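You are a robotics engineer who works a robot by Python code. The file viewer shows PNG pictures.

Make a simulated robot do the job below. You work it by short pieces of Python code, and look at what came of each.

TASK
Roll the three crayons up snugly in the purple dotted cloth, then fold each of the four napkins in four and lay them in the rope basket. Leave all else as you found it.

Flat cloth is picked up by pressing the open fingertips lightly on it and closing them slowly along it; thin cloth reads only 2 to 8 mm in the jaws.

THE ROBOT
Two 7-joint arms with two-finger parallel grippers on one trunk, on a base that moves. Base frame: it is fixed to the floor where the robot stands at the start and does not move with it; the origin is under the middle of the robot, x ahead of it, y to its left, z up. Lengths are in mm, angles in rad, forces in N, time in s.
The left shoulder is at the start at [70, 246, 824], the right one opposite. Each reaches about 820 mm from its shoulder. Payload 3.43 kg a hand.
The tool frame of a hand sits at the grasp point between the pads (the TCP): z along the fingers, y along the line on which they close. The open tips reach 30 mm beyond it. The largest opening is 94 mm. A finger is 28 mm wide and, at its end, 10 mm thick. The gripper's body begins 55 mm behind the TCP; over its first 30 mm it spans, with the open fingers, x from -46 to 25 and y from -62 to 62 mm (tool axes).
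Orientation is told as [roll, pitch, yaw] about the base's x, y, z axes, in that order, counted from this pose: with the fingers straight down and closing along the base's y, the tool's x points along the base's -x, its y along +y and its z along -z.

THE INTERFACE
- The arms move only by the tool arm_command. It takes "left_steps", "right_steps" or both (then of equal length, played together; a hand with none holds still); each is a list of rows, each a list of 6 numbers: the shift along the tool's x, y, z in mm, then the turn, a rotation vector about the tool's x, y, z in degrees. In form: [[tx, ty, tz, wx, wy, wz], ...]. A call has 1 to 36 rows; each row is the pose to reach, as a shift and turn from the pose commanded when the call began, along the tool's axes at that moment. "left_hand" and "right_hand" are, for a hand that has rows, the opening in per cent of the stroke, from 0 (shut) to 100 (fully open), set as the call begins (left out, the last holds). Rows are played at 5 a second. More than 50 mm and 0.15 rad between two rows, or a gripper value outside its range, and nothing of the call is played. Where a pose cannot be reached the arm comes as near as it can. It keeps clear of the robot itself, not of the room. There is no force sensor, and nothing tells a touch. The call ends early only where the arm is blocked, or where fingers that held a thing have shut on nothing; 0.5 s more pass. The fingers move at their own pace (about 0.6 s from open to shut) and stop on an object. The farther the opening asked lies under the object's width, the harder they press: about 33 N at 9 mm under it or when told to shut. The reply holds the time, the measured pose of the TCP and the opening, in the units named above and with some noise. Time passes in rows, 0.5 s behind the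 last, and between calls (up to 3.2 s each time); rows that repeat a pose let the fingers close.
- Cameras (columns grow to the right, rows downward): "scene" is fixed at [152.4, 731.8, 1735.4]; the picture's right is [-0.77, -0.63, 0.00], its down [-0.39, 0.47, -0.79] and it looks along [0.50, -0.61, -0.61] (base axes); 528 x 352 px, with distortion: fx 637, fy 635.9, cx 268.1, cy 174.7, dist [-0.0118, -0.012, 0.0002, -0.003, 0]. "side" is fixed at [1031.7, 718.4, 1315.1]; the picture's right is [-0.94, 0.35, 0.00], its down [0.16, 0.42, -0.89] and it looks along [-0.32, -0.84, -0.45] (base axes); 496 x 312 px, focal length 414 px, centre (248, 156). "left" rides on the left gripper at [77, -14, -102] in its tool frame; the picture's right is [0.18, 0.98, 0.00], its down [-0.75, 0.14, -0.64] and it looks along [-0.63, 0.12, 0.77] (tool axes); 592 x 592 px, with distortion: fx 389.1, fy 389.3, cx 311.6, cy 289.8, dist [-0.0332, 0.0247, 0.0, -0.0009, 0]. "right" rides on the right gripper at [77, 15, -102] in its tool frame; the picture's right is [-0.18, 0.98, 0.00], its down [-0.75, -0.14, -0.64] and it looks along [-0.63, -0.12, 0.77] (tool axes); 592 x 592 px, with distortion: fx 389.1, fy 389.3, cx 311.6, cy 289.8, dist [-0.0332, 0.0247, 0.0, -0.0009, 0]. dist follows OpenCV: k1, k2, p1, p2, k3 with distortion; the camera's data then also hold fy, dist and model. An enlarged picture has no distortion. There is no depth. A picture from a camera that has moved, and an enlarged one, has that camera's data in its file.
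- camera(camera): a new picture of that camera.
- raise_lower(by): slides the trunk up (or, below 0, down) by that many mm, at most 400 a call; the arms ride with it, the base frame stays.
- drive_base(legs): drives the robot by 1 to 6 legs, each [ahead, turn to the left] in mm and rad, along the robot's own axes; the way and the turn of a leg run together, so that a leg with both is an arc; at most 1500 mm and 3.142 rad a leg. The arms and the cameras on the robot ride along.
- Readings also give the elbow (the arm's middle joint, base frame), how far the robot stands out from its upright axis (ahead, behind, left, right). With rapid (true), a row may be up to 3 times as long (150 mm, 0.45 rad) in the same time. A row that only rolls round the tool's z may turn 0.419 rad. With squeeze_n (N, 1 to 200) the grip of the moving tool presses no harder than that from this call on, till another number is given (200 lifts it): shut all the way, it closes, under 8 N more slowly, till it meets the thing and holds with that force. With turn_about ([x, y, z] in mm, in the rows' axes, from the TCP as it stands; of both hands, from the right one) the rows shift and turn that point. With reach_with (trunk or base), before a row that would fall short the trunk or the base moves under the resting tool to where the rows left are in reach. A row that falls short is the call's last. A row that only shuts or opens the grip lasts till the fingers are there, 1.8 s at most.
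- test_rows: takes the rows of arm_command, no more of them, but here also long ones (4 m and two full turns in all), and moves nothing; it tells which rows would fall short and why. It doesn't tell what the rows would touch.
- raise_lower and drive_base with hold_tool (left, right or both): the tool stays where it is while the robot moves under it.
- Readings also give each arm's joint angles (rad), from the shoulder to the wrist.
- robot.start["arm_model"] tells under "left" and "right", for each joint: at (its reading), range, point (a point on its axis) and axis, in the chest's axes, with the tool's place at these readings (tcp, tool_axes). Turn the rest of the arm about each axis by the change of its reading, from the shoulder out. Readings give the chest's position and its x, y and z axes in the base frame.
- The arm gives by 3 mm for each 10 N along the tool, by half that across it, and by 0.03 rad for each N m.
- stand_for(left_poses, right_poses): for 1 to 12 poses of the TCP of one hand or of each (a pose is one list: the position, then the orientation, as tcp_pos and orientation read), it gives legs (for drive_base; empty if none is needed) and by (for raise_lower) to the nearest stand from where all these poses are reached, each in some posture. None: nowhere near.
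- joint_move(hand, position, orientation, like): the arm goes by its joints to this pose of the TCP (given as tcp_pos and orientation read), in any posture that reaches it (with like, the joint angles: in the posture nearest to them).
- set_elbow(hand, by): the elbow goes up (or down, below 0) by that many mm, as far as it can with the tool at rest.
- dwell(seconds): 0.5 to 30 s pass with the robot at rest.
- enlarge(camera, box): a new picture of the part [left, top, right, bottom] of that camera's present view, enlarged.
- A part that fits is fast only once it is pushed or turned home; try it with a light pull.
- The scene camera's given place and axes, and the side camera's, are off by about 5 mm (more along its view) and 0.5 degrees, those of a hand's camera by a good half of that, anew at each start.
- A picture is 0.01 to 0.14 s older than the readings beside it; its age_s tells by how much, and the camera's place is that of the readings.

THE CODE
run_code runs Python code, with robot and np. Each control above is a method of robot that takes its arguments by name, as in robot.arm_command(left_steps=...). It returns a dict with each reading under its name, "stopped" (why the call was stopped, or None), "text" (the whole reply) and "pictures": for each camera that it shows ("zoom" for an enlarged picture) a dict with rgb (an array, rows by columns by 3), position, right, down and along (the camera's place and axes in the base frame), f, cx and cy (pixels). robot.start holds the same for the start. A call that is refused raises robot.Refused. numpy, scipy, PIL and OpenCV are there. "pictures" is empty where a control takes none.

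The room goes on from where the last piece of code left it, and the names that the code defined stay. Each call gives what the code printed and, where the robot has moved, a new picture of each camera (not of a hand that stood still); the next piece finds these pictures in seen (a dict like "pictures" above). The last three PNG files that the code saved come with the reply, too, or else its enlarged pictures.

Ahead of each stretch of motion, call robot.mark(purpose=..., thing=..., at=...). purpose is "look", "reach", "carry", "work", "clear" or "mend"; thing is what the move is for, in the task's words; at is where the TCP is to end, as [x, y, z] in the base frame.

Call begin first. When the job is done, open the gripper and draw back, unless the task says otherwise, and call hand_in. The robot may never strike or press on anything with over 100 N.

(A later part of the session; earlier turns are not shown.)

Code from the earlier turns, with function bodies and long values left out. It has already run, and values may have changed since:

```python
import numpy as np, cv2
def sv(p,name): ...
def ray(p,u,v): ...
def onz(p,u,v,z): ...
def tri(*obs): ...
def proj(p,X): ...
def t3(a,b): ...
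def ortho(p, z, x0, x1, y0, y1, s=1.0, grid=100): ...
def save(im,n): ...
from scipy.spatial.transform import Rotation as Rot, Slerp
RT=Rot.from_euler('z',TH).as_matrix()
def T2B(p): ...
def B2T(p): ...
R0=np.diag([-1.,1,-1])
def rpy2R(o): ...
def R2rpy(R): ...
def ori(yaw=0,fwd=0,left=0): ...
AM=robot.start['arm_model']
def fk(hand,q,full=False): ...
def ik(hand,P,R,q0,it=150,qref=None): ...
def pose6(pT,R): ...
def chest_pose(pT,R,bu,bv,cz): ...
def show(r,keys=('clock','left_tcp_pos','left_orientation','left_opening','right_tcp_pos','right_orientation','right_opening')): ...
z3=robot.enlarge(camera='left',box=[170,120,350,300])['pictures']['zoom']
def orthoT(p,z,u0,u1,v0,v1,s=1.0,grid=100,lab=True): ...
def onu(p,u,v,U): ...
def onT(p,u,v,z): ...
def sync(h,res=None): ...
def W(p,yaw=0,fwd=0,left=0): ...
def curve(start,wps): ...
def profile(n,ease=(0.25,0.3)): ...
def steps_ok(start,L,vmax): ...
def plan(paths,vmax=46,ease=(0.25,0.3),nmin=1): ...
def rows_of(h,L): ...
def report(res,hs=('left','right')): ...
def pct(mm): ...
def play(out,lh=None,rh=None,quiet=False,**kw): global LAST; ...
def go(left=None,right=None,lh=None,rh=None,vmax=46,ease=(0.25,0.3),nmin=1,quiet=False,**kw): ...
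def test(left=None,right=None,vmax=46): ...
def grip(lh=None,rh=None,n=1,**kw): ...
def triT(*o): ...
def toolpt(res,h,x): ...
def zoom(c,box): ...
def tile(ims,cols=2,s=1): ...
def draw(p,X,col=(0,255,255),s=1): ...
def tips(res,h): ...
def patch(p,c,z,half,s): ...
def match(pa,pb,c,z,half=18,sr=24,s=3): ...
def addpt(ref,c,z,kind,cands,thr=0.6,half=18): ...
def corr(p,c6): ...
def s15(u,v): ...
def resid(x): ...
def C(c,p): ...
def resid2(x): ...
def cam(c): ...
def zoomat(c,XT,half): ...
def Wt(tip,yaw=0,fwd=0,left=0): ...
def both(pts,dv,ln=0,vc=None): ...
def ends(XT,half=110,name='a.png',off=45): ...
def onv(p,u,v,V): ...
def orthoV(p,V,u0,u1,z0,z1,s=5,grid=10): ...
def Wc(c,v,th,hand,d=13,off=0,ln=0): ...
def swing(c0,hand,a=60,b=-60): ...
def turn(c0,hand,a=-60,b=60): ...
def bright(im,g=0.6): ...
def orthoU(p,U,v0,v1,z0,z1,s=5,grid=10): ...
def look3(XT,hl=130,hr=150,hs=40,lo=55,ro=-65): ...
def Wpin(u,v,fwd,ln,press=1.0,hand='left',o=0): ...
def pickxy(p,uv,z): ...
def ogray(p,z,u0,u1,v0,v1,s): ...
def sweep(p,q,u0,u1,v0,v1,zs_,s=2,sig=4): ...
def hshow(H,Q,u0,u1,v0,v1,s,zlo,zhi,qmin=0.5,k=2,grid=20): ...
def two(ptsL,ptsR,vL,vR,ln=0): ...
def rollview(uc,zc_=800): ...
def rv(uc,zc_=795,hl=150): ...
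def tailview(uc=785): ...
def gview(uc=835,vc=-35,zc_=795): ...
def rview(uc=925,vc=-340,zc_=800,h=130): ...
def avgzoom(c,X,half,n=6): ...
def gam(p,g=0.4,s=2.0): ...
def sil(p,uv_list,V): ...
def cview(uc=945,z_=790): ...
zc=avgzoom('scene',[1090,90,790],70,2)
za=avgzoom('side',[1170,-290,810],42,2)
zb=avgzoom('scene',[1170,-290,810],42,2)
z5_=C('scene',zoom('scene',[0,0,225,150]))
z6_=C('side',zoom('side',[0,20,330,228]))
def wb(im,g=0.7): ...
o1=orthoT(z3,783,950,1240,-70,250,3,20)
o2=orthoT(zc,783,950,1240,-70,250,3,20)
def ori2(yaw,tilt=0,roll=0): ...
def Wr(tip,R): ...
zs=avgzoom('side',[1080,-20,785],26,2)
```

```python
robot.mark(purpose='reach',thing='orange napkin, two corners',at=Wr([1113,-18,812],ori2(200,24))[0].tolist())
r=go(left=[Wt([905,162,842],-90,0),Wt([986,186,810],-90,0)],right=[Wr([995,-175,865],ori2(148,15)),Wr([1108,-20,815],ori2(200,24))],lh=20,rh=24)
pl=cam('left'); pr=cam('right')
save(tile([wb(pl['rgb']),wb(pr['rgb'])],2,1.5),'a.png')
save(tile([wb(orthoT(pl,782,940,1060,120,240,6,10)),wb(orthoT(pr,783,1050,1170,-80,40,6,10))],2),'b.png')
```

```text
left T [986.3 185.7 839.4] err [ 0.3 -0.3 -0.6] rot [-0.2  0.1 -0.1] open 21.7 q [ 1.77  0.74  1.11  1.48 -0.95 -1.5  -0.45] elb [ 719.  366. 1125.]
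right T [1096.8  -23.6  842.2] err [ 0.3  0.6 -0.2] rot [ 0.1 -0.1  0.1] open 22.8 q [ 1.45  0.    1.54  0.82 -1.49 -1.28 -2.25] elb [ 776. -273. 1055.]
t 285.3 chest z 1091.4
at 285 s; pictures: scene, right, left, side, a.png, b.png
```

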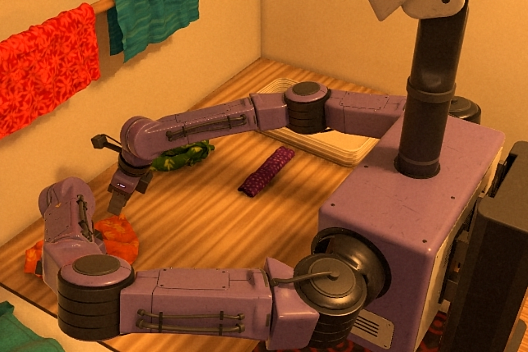

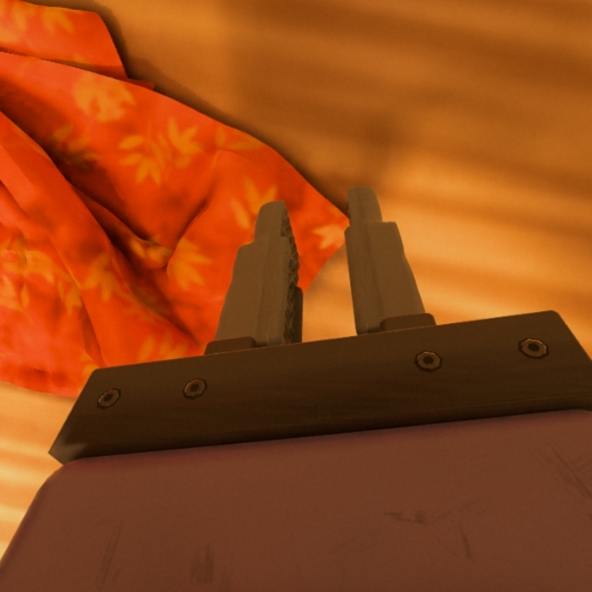

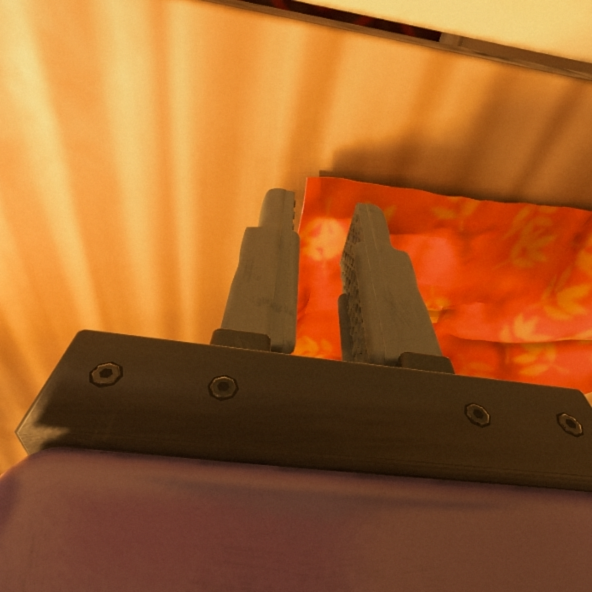

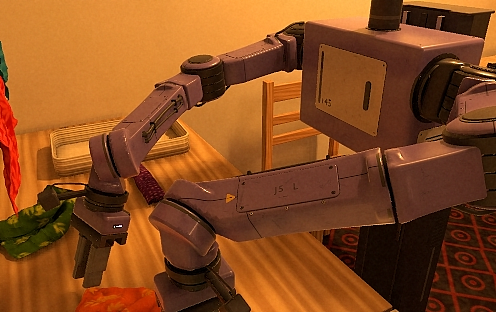

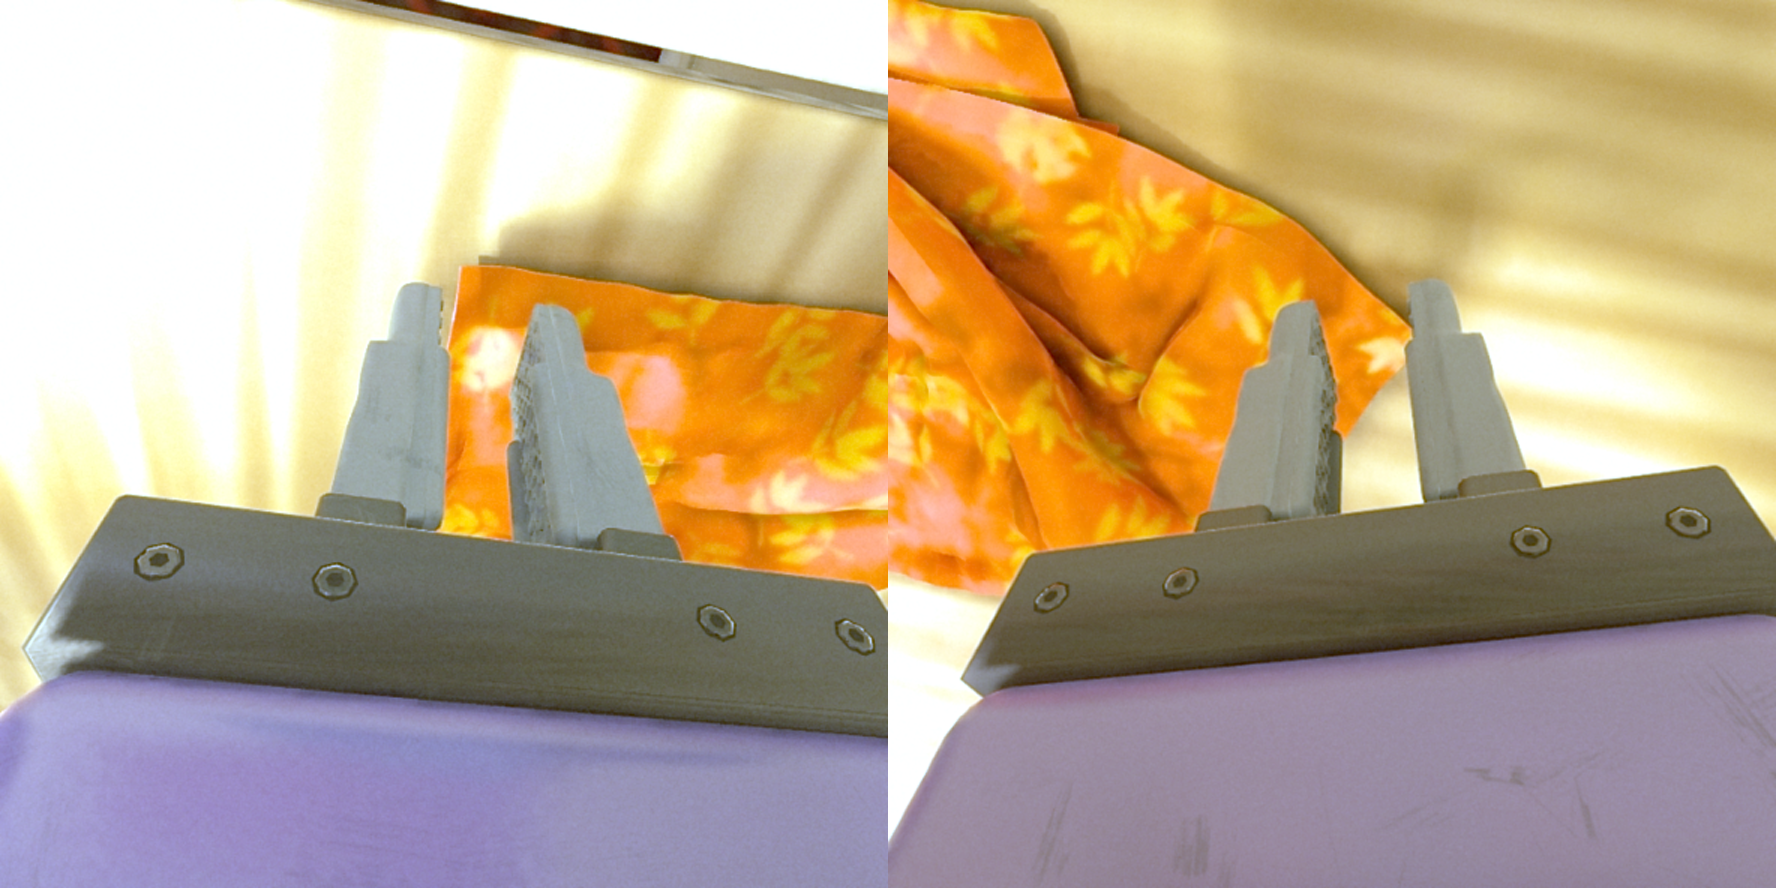

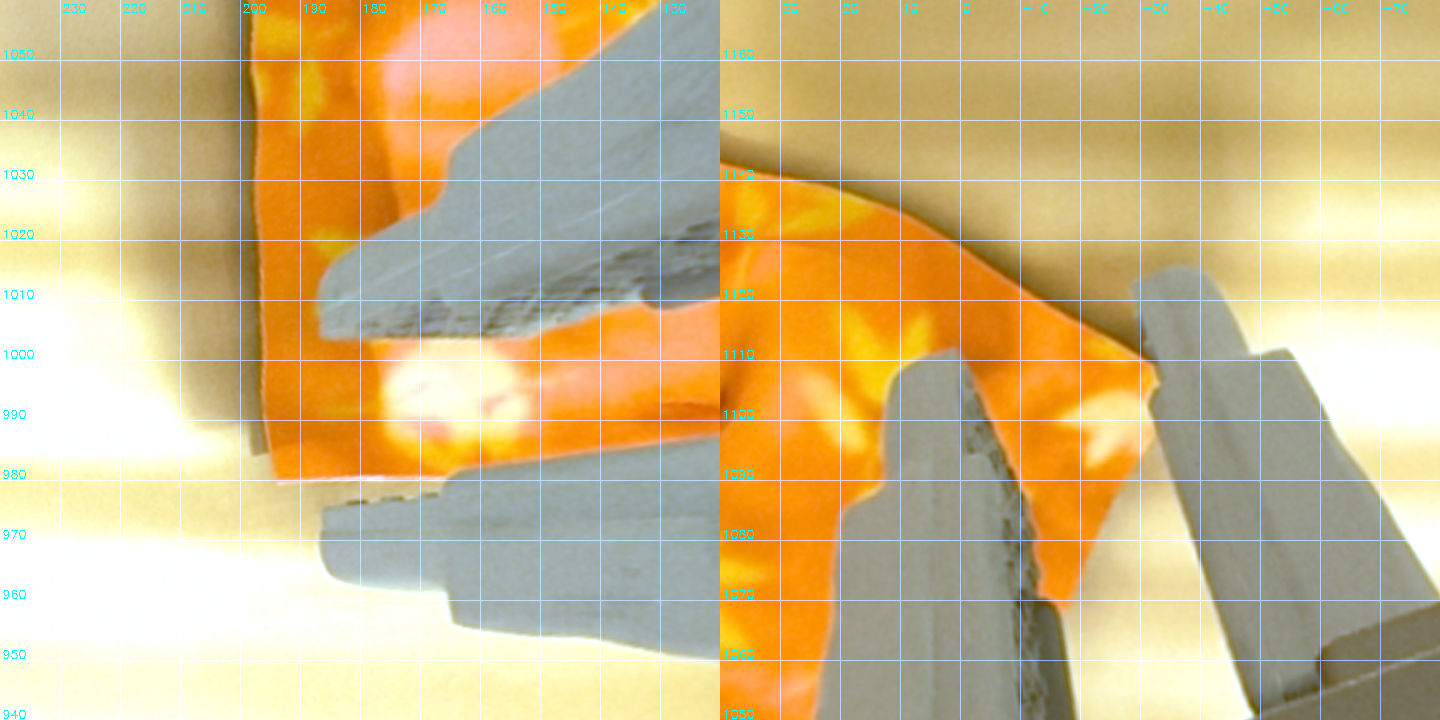

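```python
r=go(left=[Wt([984.5,182,779.6],-90,0)],right=[Wr([1114,-17,784.6],ori2(200,24))],vmax=14)
r=grip(lh=0,rh=0,squeeze_n=7)
if max(r['left_opening'],r['right_opening'])>3.5: r=grip(lh=0,rh=0,squeeze_n=15)
zl=zoomat('left',[984,182,785],110); zr=zoomat('right',[1108,-20,785],110)
save(tile([wb(zl['rgb'],0.9),wb(zr['rgb'],0.9)],2,1.4),'a.png')
```

```text
left T [984.3 180.9 811. ] err [-0.2 -1.1  1.4] rot [-0.1 -0.3 -0.1] open 19.0 q [ 1.7   0.72  1.12  1.47 -1.01 -1.44 -0.45] elb [ 724.  363. 1110.]
right T [1101.9  -20.7  813.9] err [-0.7  0.5  1.9] rot [-0.  -0.2 -0. ] open 22.8 q [ 1.4  -0.06  1.51  0.7  -1.5  -1.21 -2.33] elb [ 771. -255. 1042.]
t 286.8 chest z 1091.8
left T [984.5 180.8 811.1] err [-0.  -1.2  1.5] rot [-0.2  0.  -0.1] open 0.4 q [ 1.7   0.72  1.12  1.46 -1.   -1.45 -0.46] elb [ 724.  362. 1110.]
right T [1101.6  -20.8  814. ] err [-0.9  0.4  2. ] rot [ 0.2 -0.1 -0. ] open 0.0 q [ 1.4  -0.06  1.51  0.7  -1.5  -1.21 -2.32] elb [ 771. -255. 1042.]
t 292.0 chest z 1091.7
at 292 s; pictures: scene, right, left, side, a.png
```

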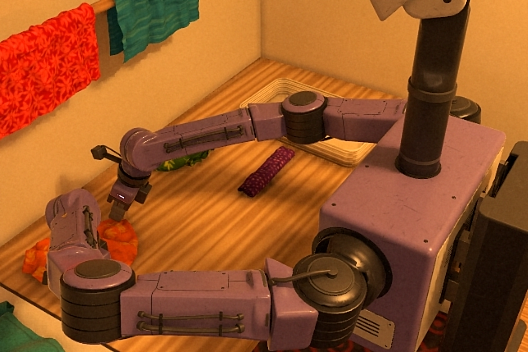

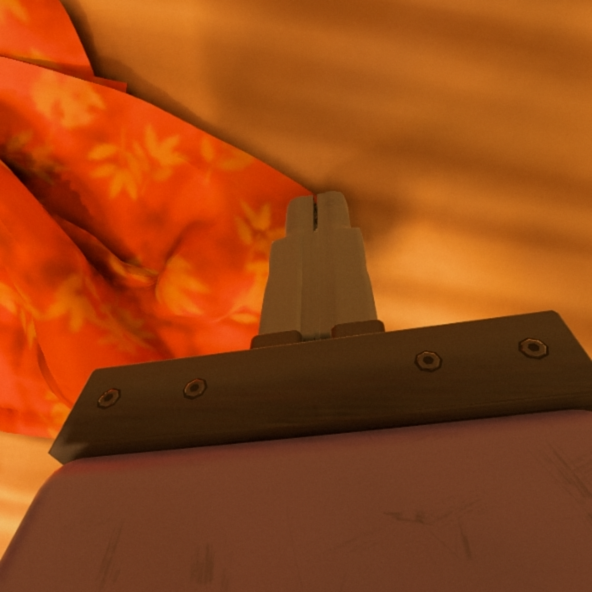

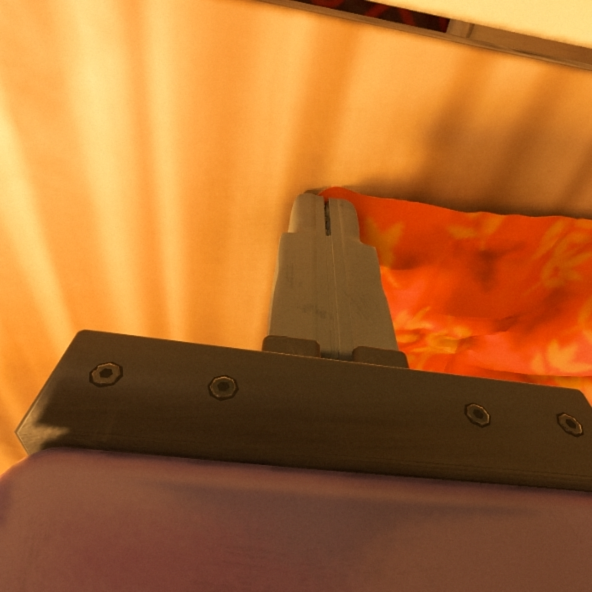

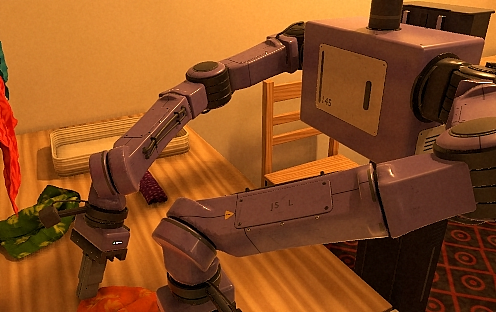

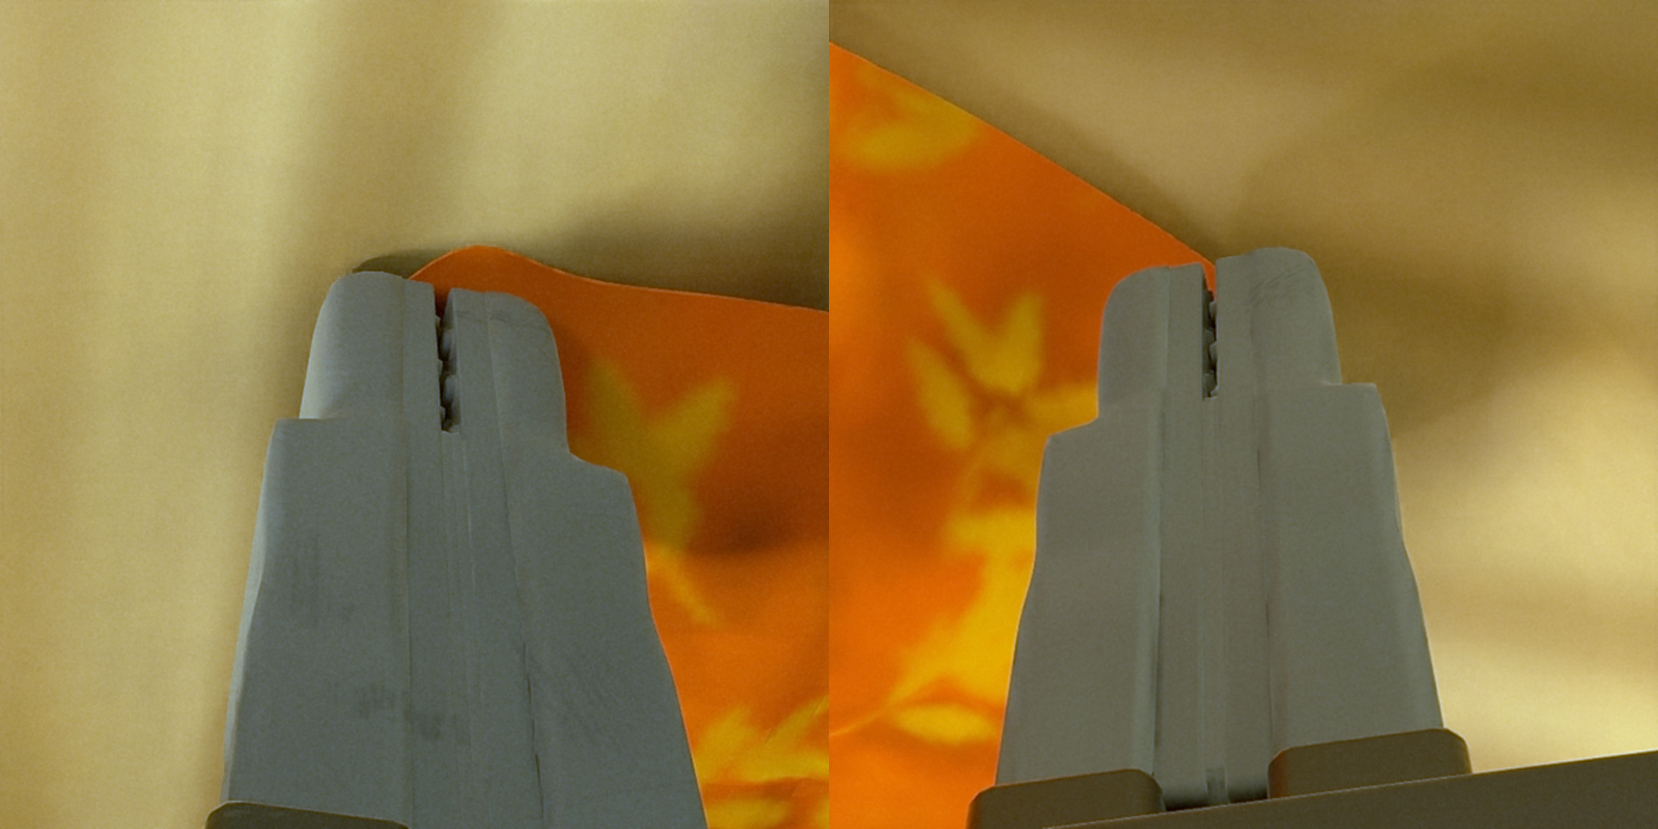

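```python
robot.mark(purpose='mend',thing='orange napkin, two corners',at=Wr([1112,-14,792],ori2(200,24))[0].tolist())
r=go(left=[Wt([987,182,790],-90,0)],right=[Wr([1113,-15,795],ori2(200,24))],vmax=14,quiet=True,squeeze_n=15)
r=grip(lh=20,rh=22)
pl=cam('left'); pr=cam('right')
save(tile([wb(orthoT(pl,781,940,1060,120,240,6,10),0.9),wb(orthoT(pr,781,1050,1170,-80,40,6,10),0.9)],2),'b.png')
zl=zoomat('left',[984,182,785],110); zr=zoomat('right',[1108,-20,785],110)
save(tile([wb(zl['rgb'],0.9),wb(zr['rgb'],0.9)],2,1.4),'a.png')
```

```text
left T [986.6 181.2 819.4] err [-0.4 -0.8 -0.6] rot [-0.2  0.1 -0.1] open 20.1 q [ 1.72  0.72  1.12  1.46 -0.98 -1.47 -0.46] elb [ 724.  362. 1114.]
right T [1101.1  -18.6  822.6] err [-0.4  0.6  0.2] rot [ 0. -0.  0.] open 22.0 q [ 1.42 -0.06  1.51  0.72 -1.48 -1.23 -2.31] elb [ 772. -256. 1047.]
t 293.3 chest z 1091.7
at 293 s; pictures: scene, right, left, side, b.png, a.png
```

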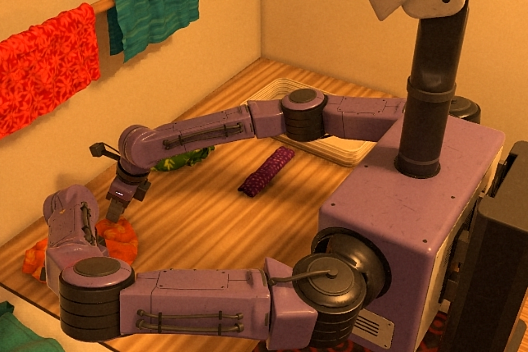

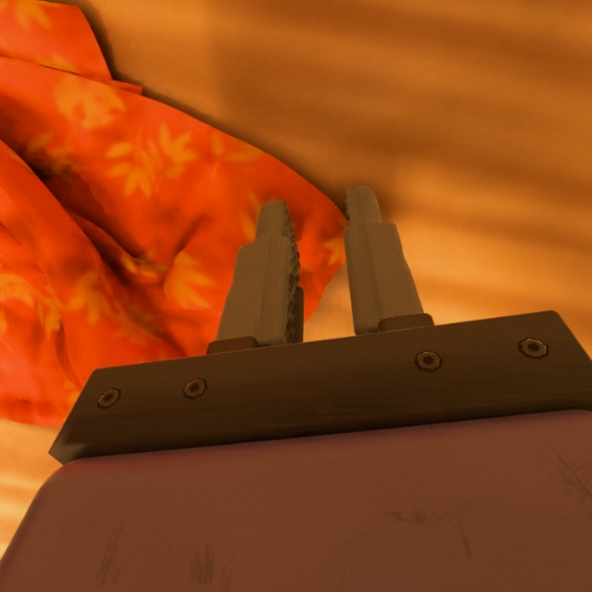

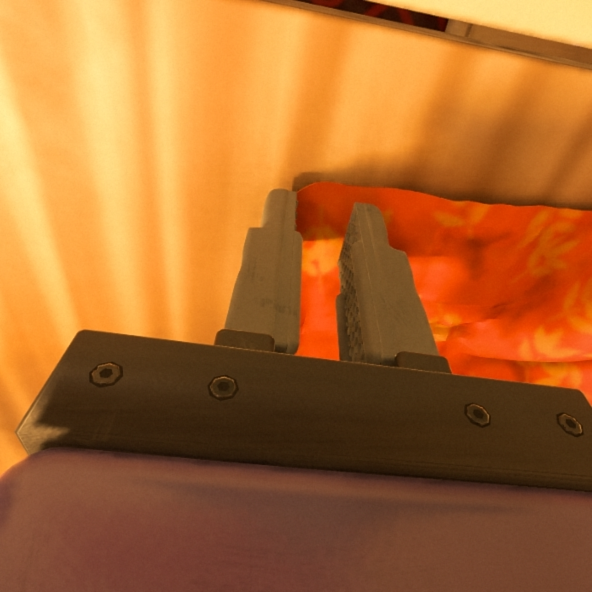

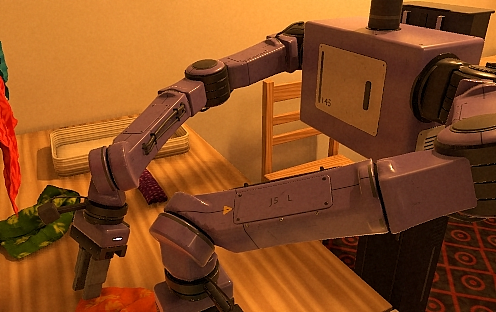

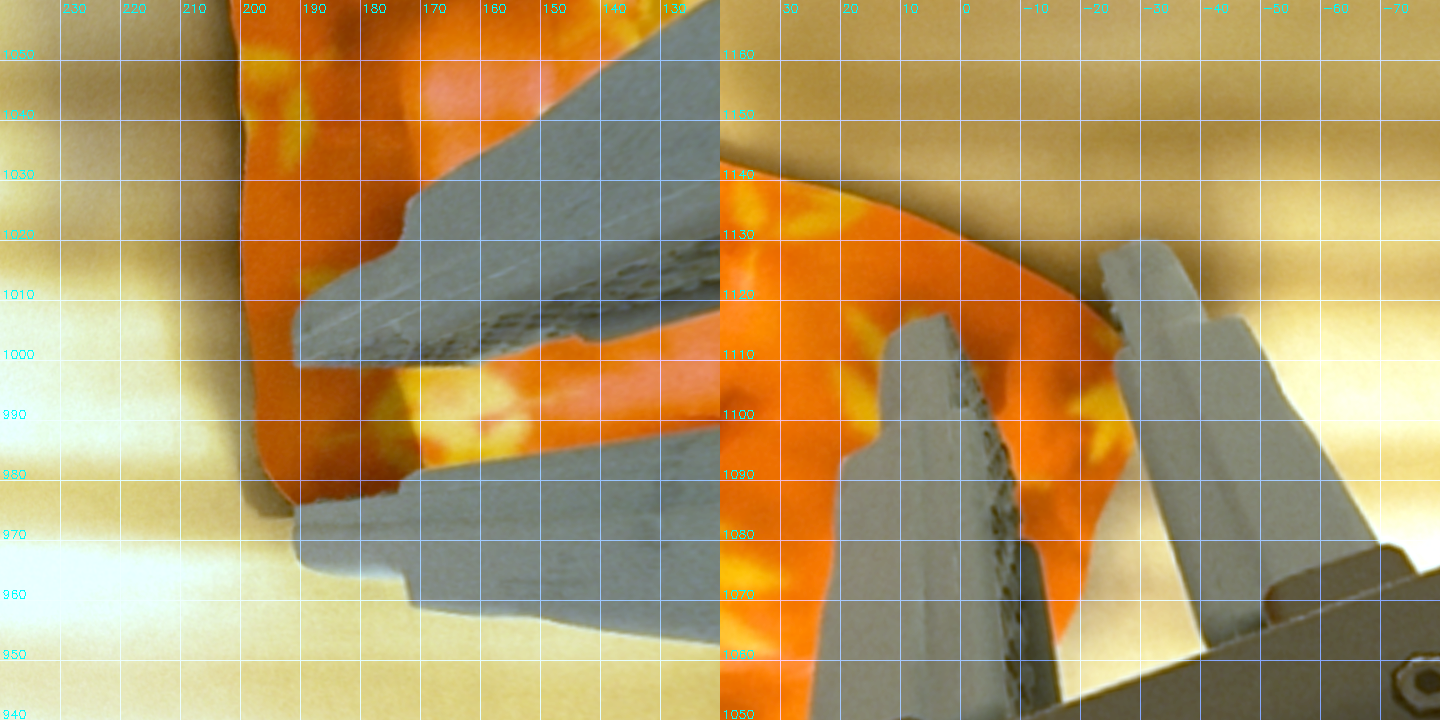

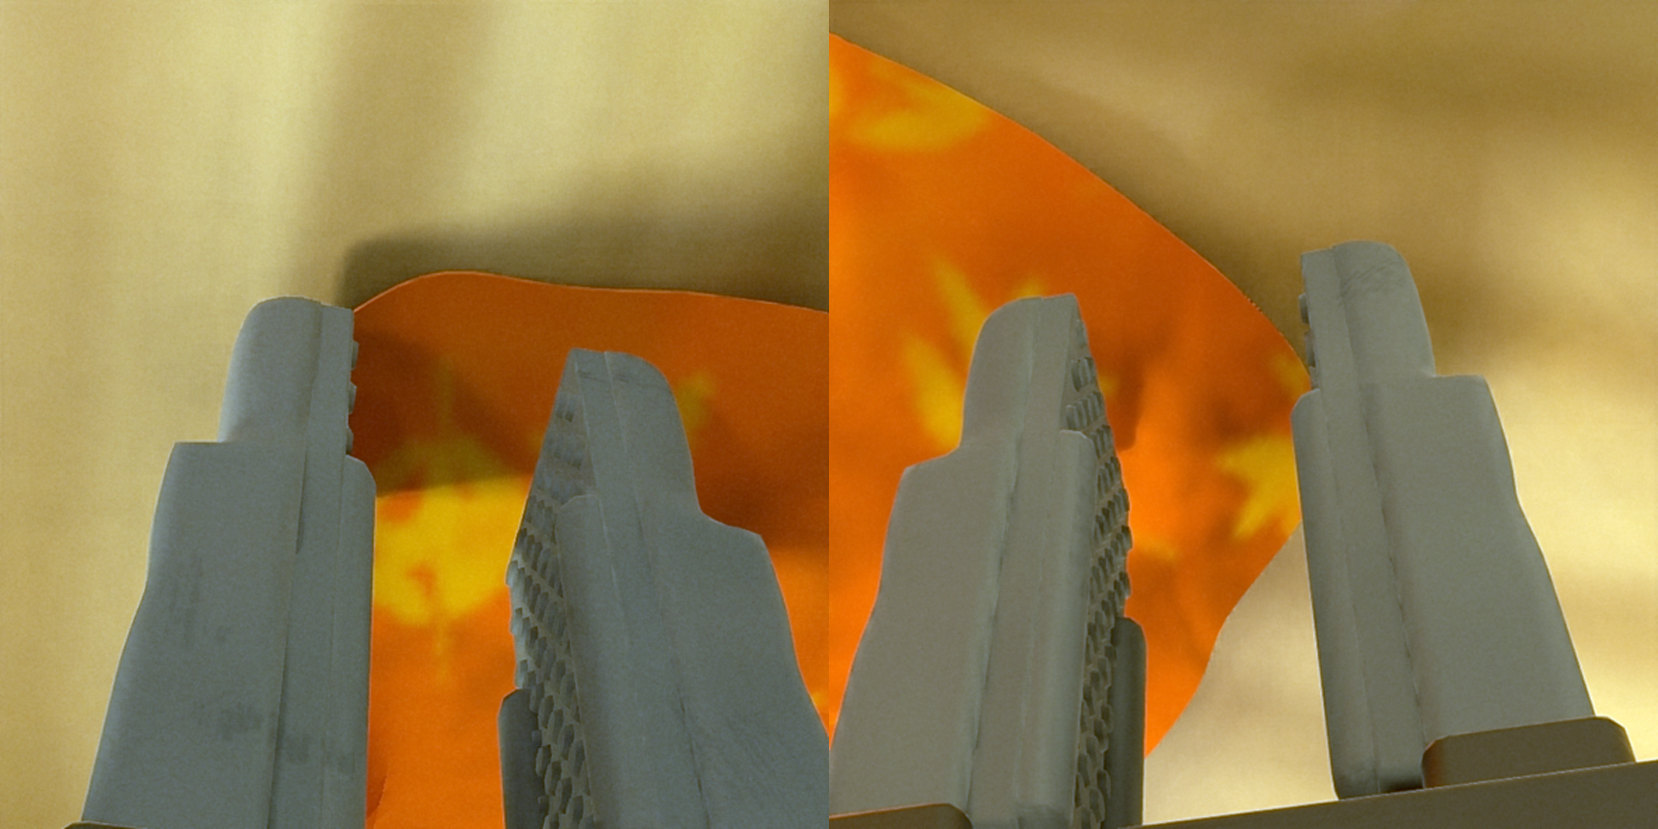

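```python
r=go(left=[Wt([992,182,788],-90,0),Wt([992.5,182.5,779.6],-90,0)],right=[Wr([1111,-9,794],ori2(200,22)),Wr([1111,-8,784.9],ori2(200,22))],vmax=6,lh=27,rh=28)
r=grip(lh=0,rh=0,squeeze_n=7)
if max(r['left_opening'],r['right_opening'])>3.5: r=grip(lh=0,rh=0,squeeze_n=15)
zl=zoomat('left',[990,182,785],110); zr=zoomat('right',[1105,-12,785],110)
save(tile([wb(zl['rgb'],0.9),wb(zr['rgb'],0.9)],2,1.4),'a.png')
```

```text
left T [992.8 181.8 811.1] err [ 0.3 -0.7  1.5] rot [-0.2  0.  -0.1] open 27.0 q [ 1.7   0.7   1.12  1.42 -0.99 -1.45 -0.48] elb [ 728.  356. 1110.]
right T [1100.1  -11.8  813.9] err [-0.3  0.   1.2] rot [ 0.  -0.1 -0.1] open 28.1 q [ 1.4  -0.14  1.52  0.58 -1.45 -1.25 -2.37] elb [ 767. -233. 1043.]
t 294.7 chest z 1091.8
left T [992.7 181.5 811.1] err [ 0.2 -1.   1.5] rot [-0.2 -0.2 -0.1] open 1.9 q [ 1.7   0.7   1.12  1.43 -0.99 -1.44 -0.48] elb [ 727.  357. 1110.]
right T [1099.3  -11.6  813.9] err [-1.1  0.3  1.2] rot [-0.  -0.2 -0. ] open 1.5 q [ 1.41 -0.13  1.51  0.6  -1.45 -1.25 -2.36] elb [ 768. -235. 1044.]
t 296.5 chest z 1091.7
at 296 s; pictures: scene, right, left, side, a.png
```

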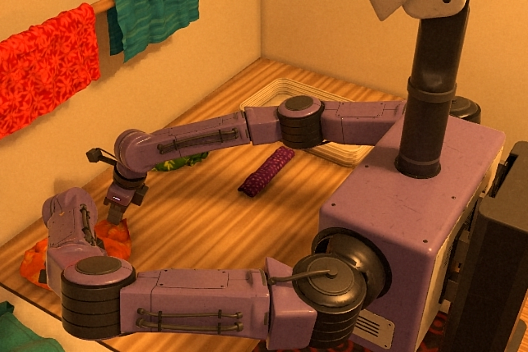

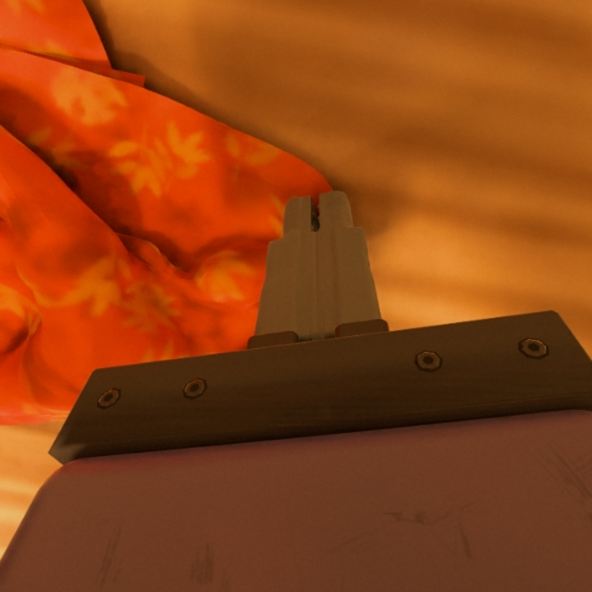

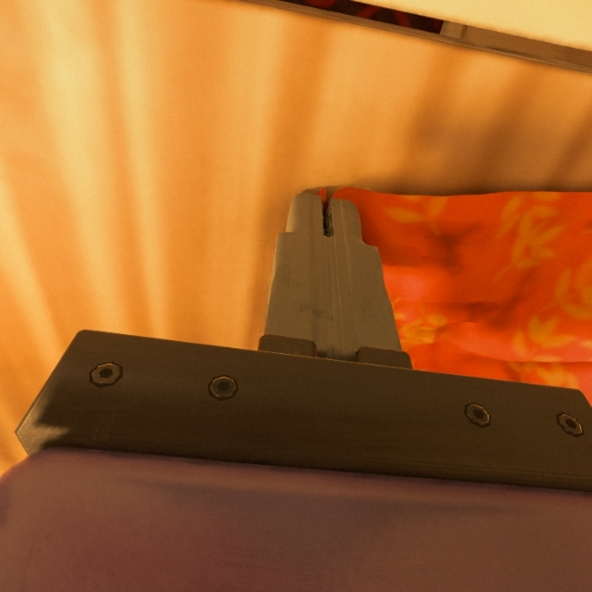

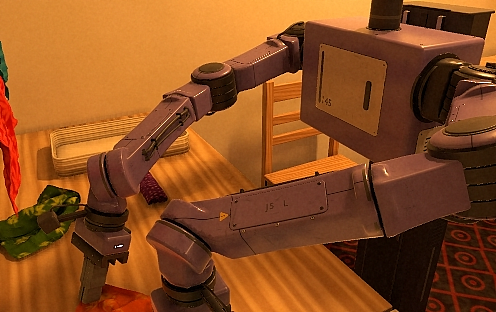

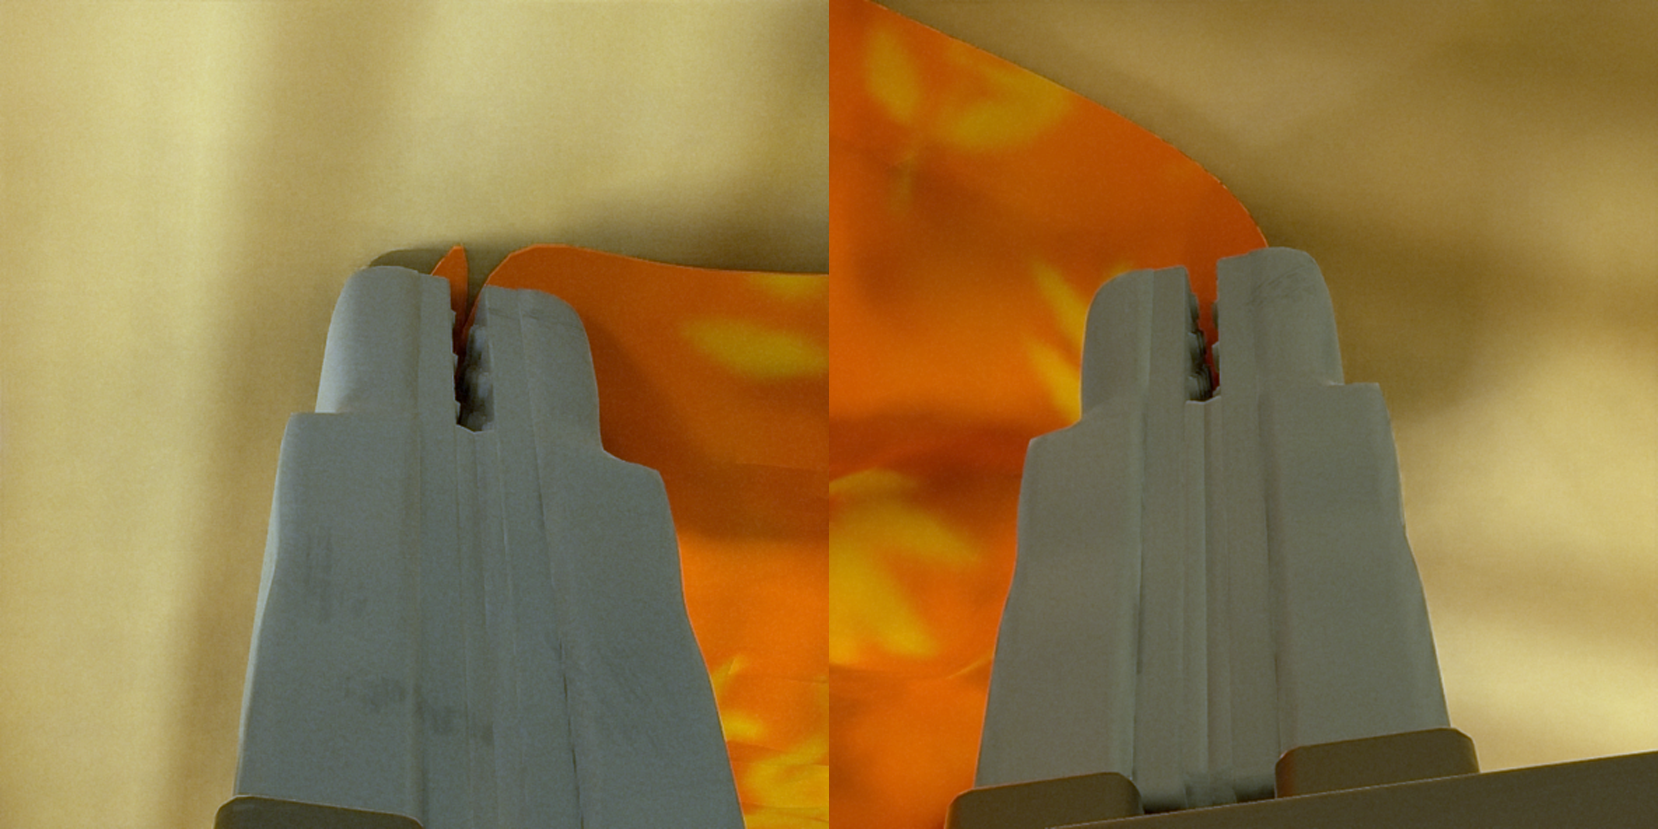

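```python
robot.mark(purpose='work',thing='orange napkin',at=Wt([890,-20,1110],90,-20)[0].tolist())
L=[Wt([985,178,815],-90,0),Wt([962,163,885],-90,-4,3),Wt([920,128,1005],-90,-12,8),Wt([885,100,1110],-90,-20,10)]
Rr_=[Wr([1095,-12,815],ori2(196,22)),Wr([1040,-40,885],ori2(168,20)),Wt([955,-100,1005],122,-16,-12),Wt([885,-140,1110],90,-20,-15)]
_=test(left=L,right=Rr_)
r=go(left=L,right=Rr_,vmax=40,squeeze_n=20)
def nview(uc,vc,zc_,half=75):
    zs=zoomat('side',[uc,vc,zc_],min(half*1.15,155)); zc=zoomat('scene',[uc,vc,zc_],half*1.25); pl=cam('left'); pr=cam('right')
    save(tile([cv2.resize(wb(zs['rgb'],0.75),None,fx=1.85,fy=1.85,interpolation=cv2.INTER_CUBIC),cv2.resize(wb(zc['rgb'],0.75),None,fx=1.75,fy=1.75,interpolation=cv2.INTER_CUBIC)],2),'a.png')
    return zs,zc,pl,pr
zs,zc,pl,pr=nview(885,-20,960,90)
```

```text
18 rows: every row is in reach
left T [ 875.3  105.2 1137.3] err [ 0.4  0.  -0.5] rot [-0.1  0.1 -0.1] open 1.9 q [ 2.37  0.94  1.35  1.98 -0.64 -1.75 -0.02] elb [ 630.  408. 1226.]
right T [ 874.8 -147.3 1137.1] err [-0.3  0.4 -0.1] rot [-0.1  0.1 -0.1] open 1.9 q [ 2.16  0.79  1.57  1.94 -0.71 -1.72  0.1 ] elb [ 674. -488. 1217.]
t 300.9 chest z 1092.1
at 302 s; pictures: scene, right, left, side, a.png
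```

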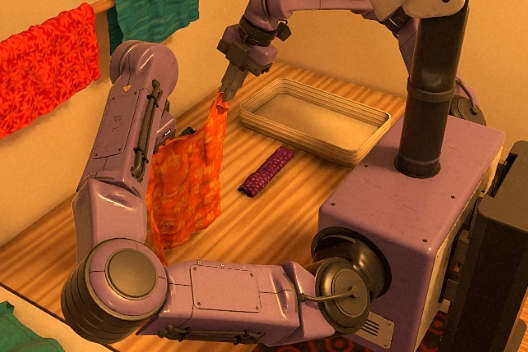

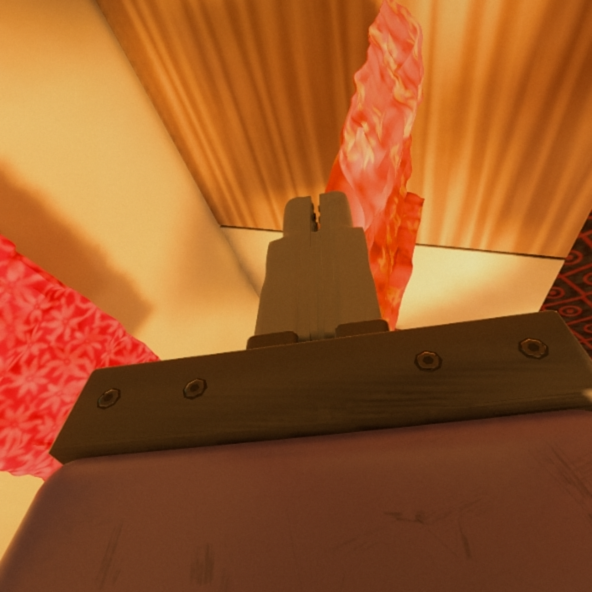

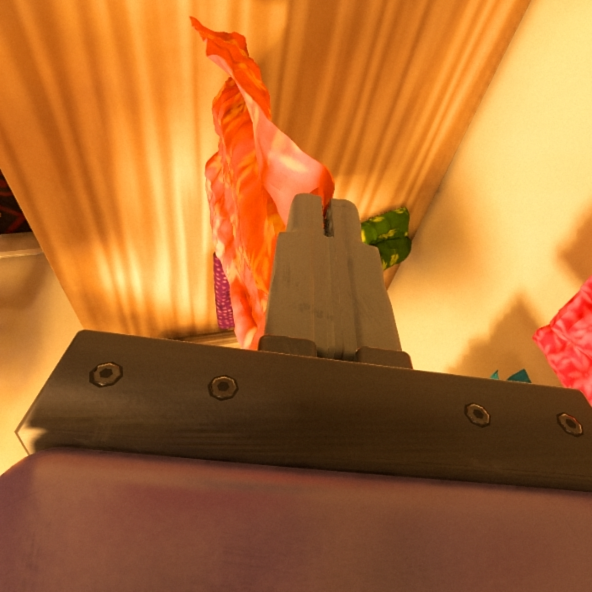

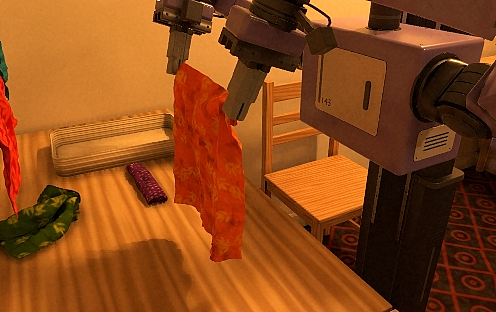

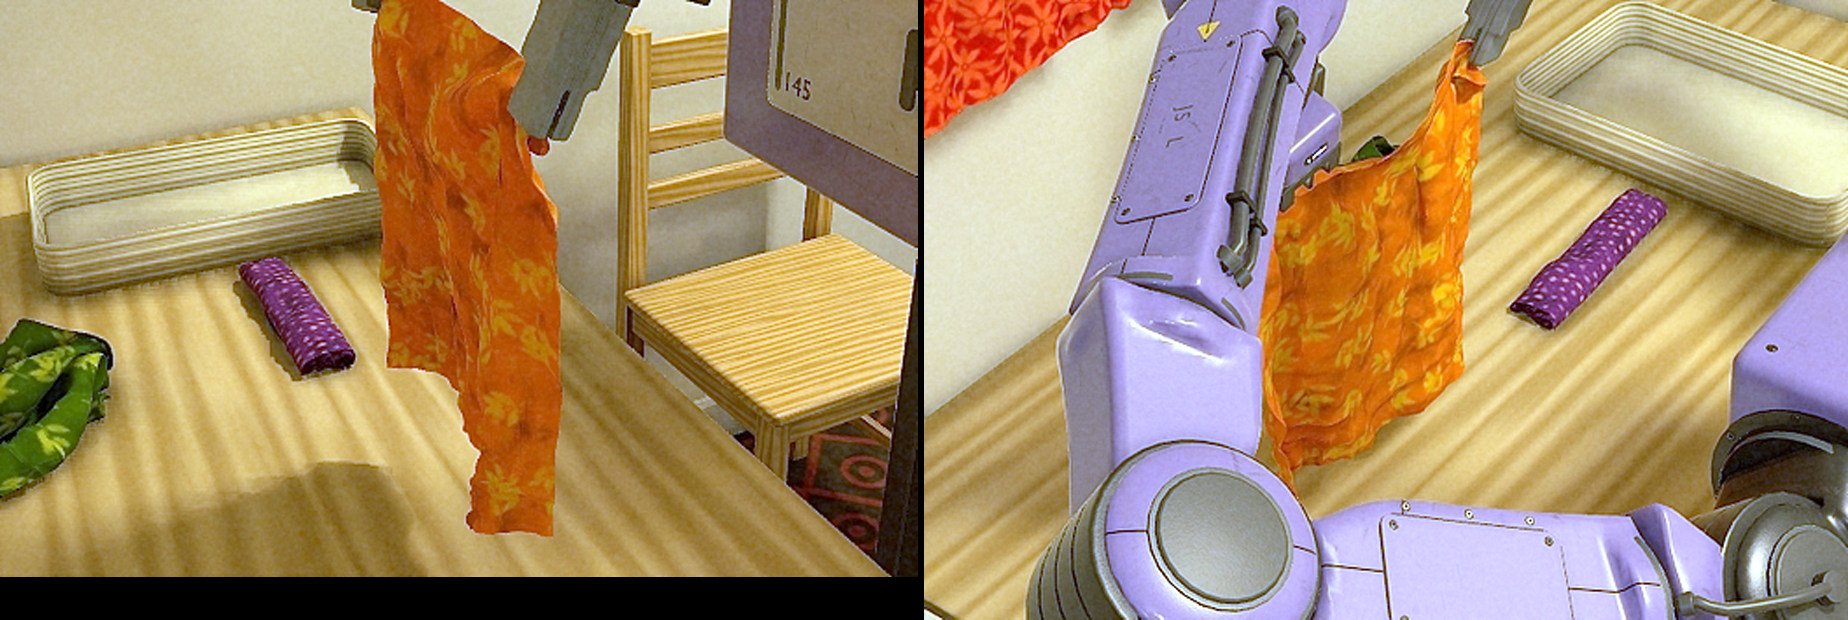

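```python
print(triT((zs,388/1.85,368/1.85),(zc,(1463-924)/1.75,372/1.75)))
print(triT((zs,552/1.85,536/1.85),(pl,190,17)))
print(triT((zs,470/1.85,530/1.85),(pl,243,36)))
save(tile([wb(orthoU(zc,885,-200,160,790,1150,2.3,20),1.2),wb(orthoU(zs,885,-200,160,790,1150,2.3,20),1.2)],2),'a.png')
```

```text
(array([ 897.7, -123.5,  835.2]), [11.4, 11.4])
(array([871.1,  82.6, 831.9]), [1.9, 1.9])
(array([916.5,  73.1, 845.2]), [6.7, 6.7])
at 302 s; pictures: a.png
```

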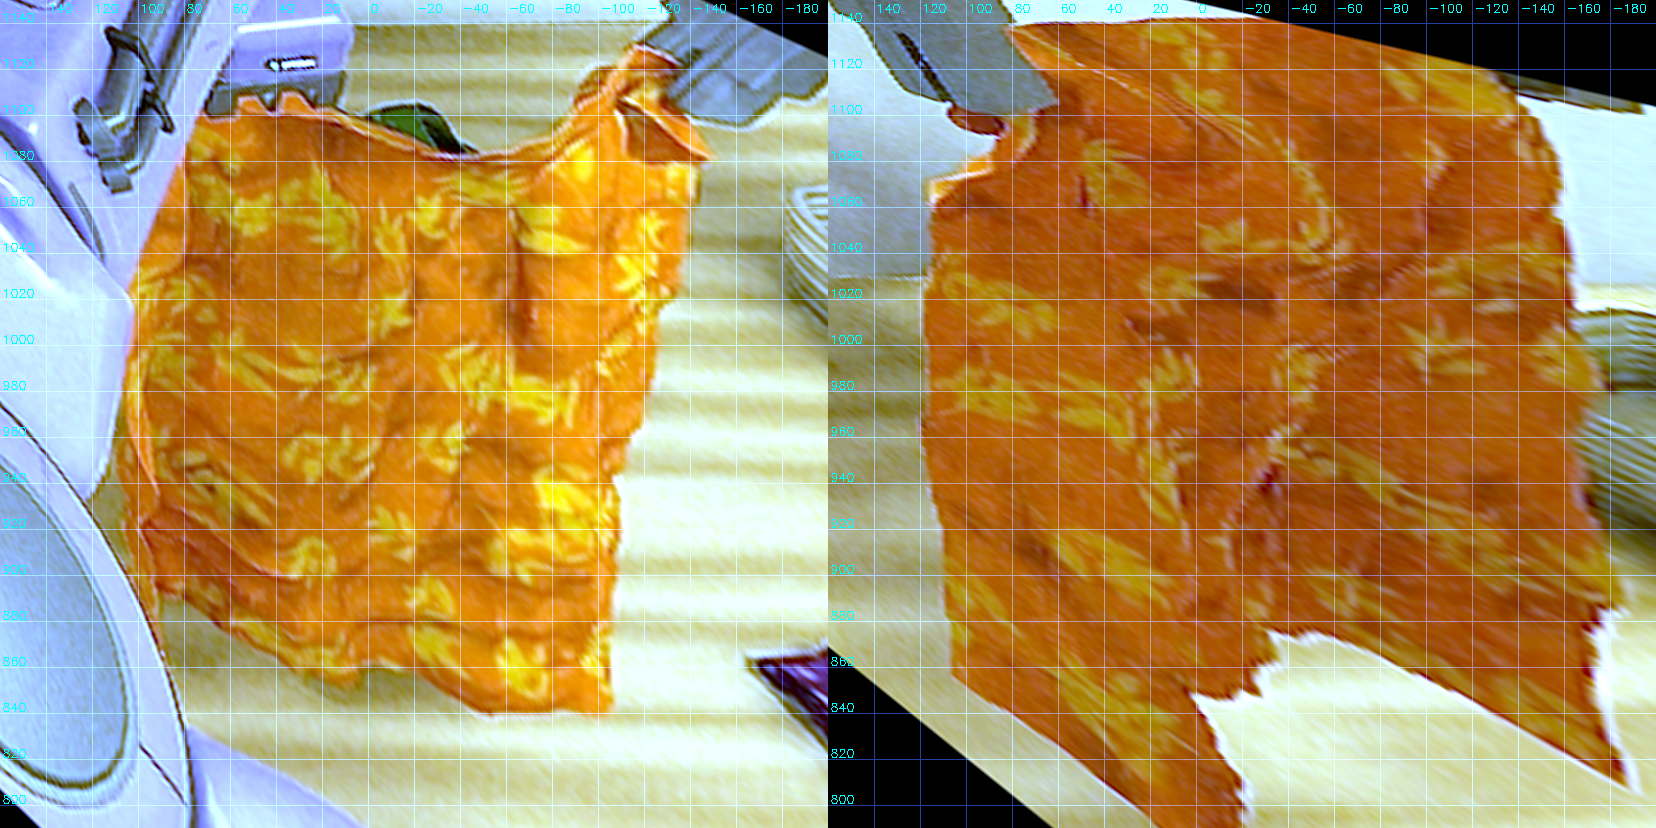

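```python
def pair(pts,vL,vR,lnL=10,lnR=15):
    return dict(left=[Wt([u,vL,z],-90,f,lnL) for u,z,f in pts],right=[Wt([u,vR,z],90,f,-lnR) for u,z,f in pts])
pts=[(830,1085,-15),(805,1066,-10),(850,1030,-5),(930,975,0),(1005,915,0),(1045,875,-3)]
P_=pair(pts,130,-130)
P_['left'][0]=Wt([830,120,1085],-90,-15,10); P_['right'][0]=Wt([830,-135,1085],90,-15,-15)
_=test(**P_)
robot.mark(purpose='work',thing='orange napkin',at=Wt([1045,0,875],90,0)[0].tolist())
r=go(**{h:w[:2] for h,w in P_.items()},vmax=34,quiet=True,ease=(0.3,0.45))
r=go(**{h:w[2:] for h,w in P_.items()},vmax=32,ease=(0.2,0.3))
zs,zc,pl,pr=nview(920,0,800,80)
save(tile([wb(orthoT(p_,782,780,1060,-190,190,1.6,20),1.0) for p_ in (zs,zc,pl,pr)],2),'b.png')
```

```text
13 rows: every row is in reach
left T [1044.3  134.8  903.3] err [ 0.9 -0.4 -1.2] rot [-0.3  0.4 -0.3] open 1.9 q [ 1.78  0.58  1.22  1.22 -0.75 -1.52 -0.58] elb [ 743.  327. 1134.]
right T [1044.  -137.2  903.4] err [ 0.5  0.6 -0.5] rot [0.  0.3 0.2] open 1.9 q [ 1.63  0.4   1.45  1.13 -0.85 -1.55 -0.43] elb [ 766. -386. 1105.]
t 307.2 chest z 1091.3
at 307 s; pictures: scene, right, left, side, a.png, b.png
```

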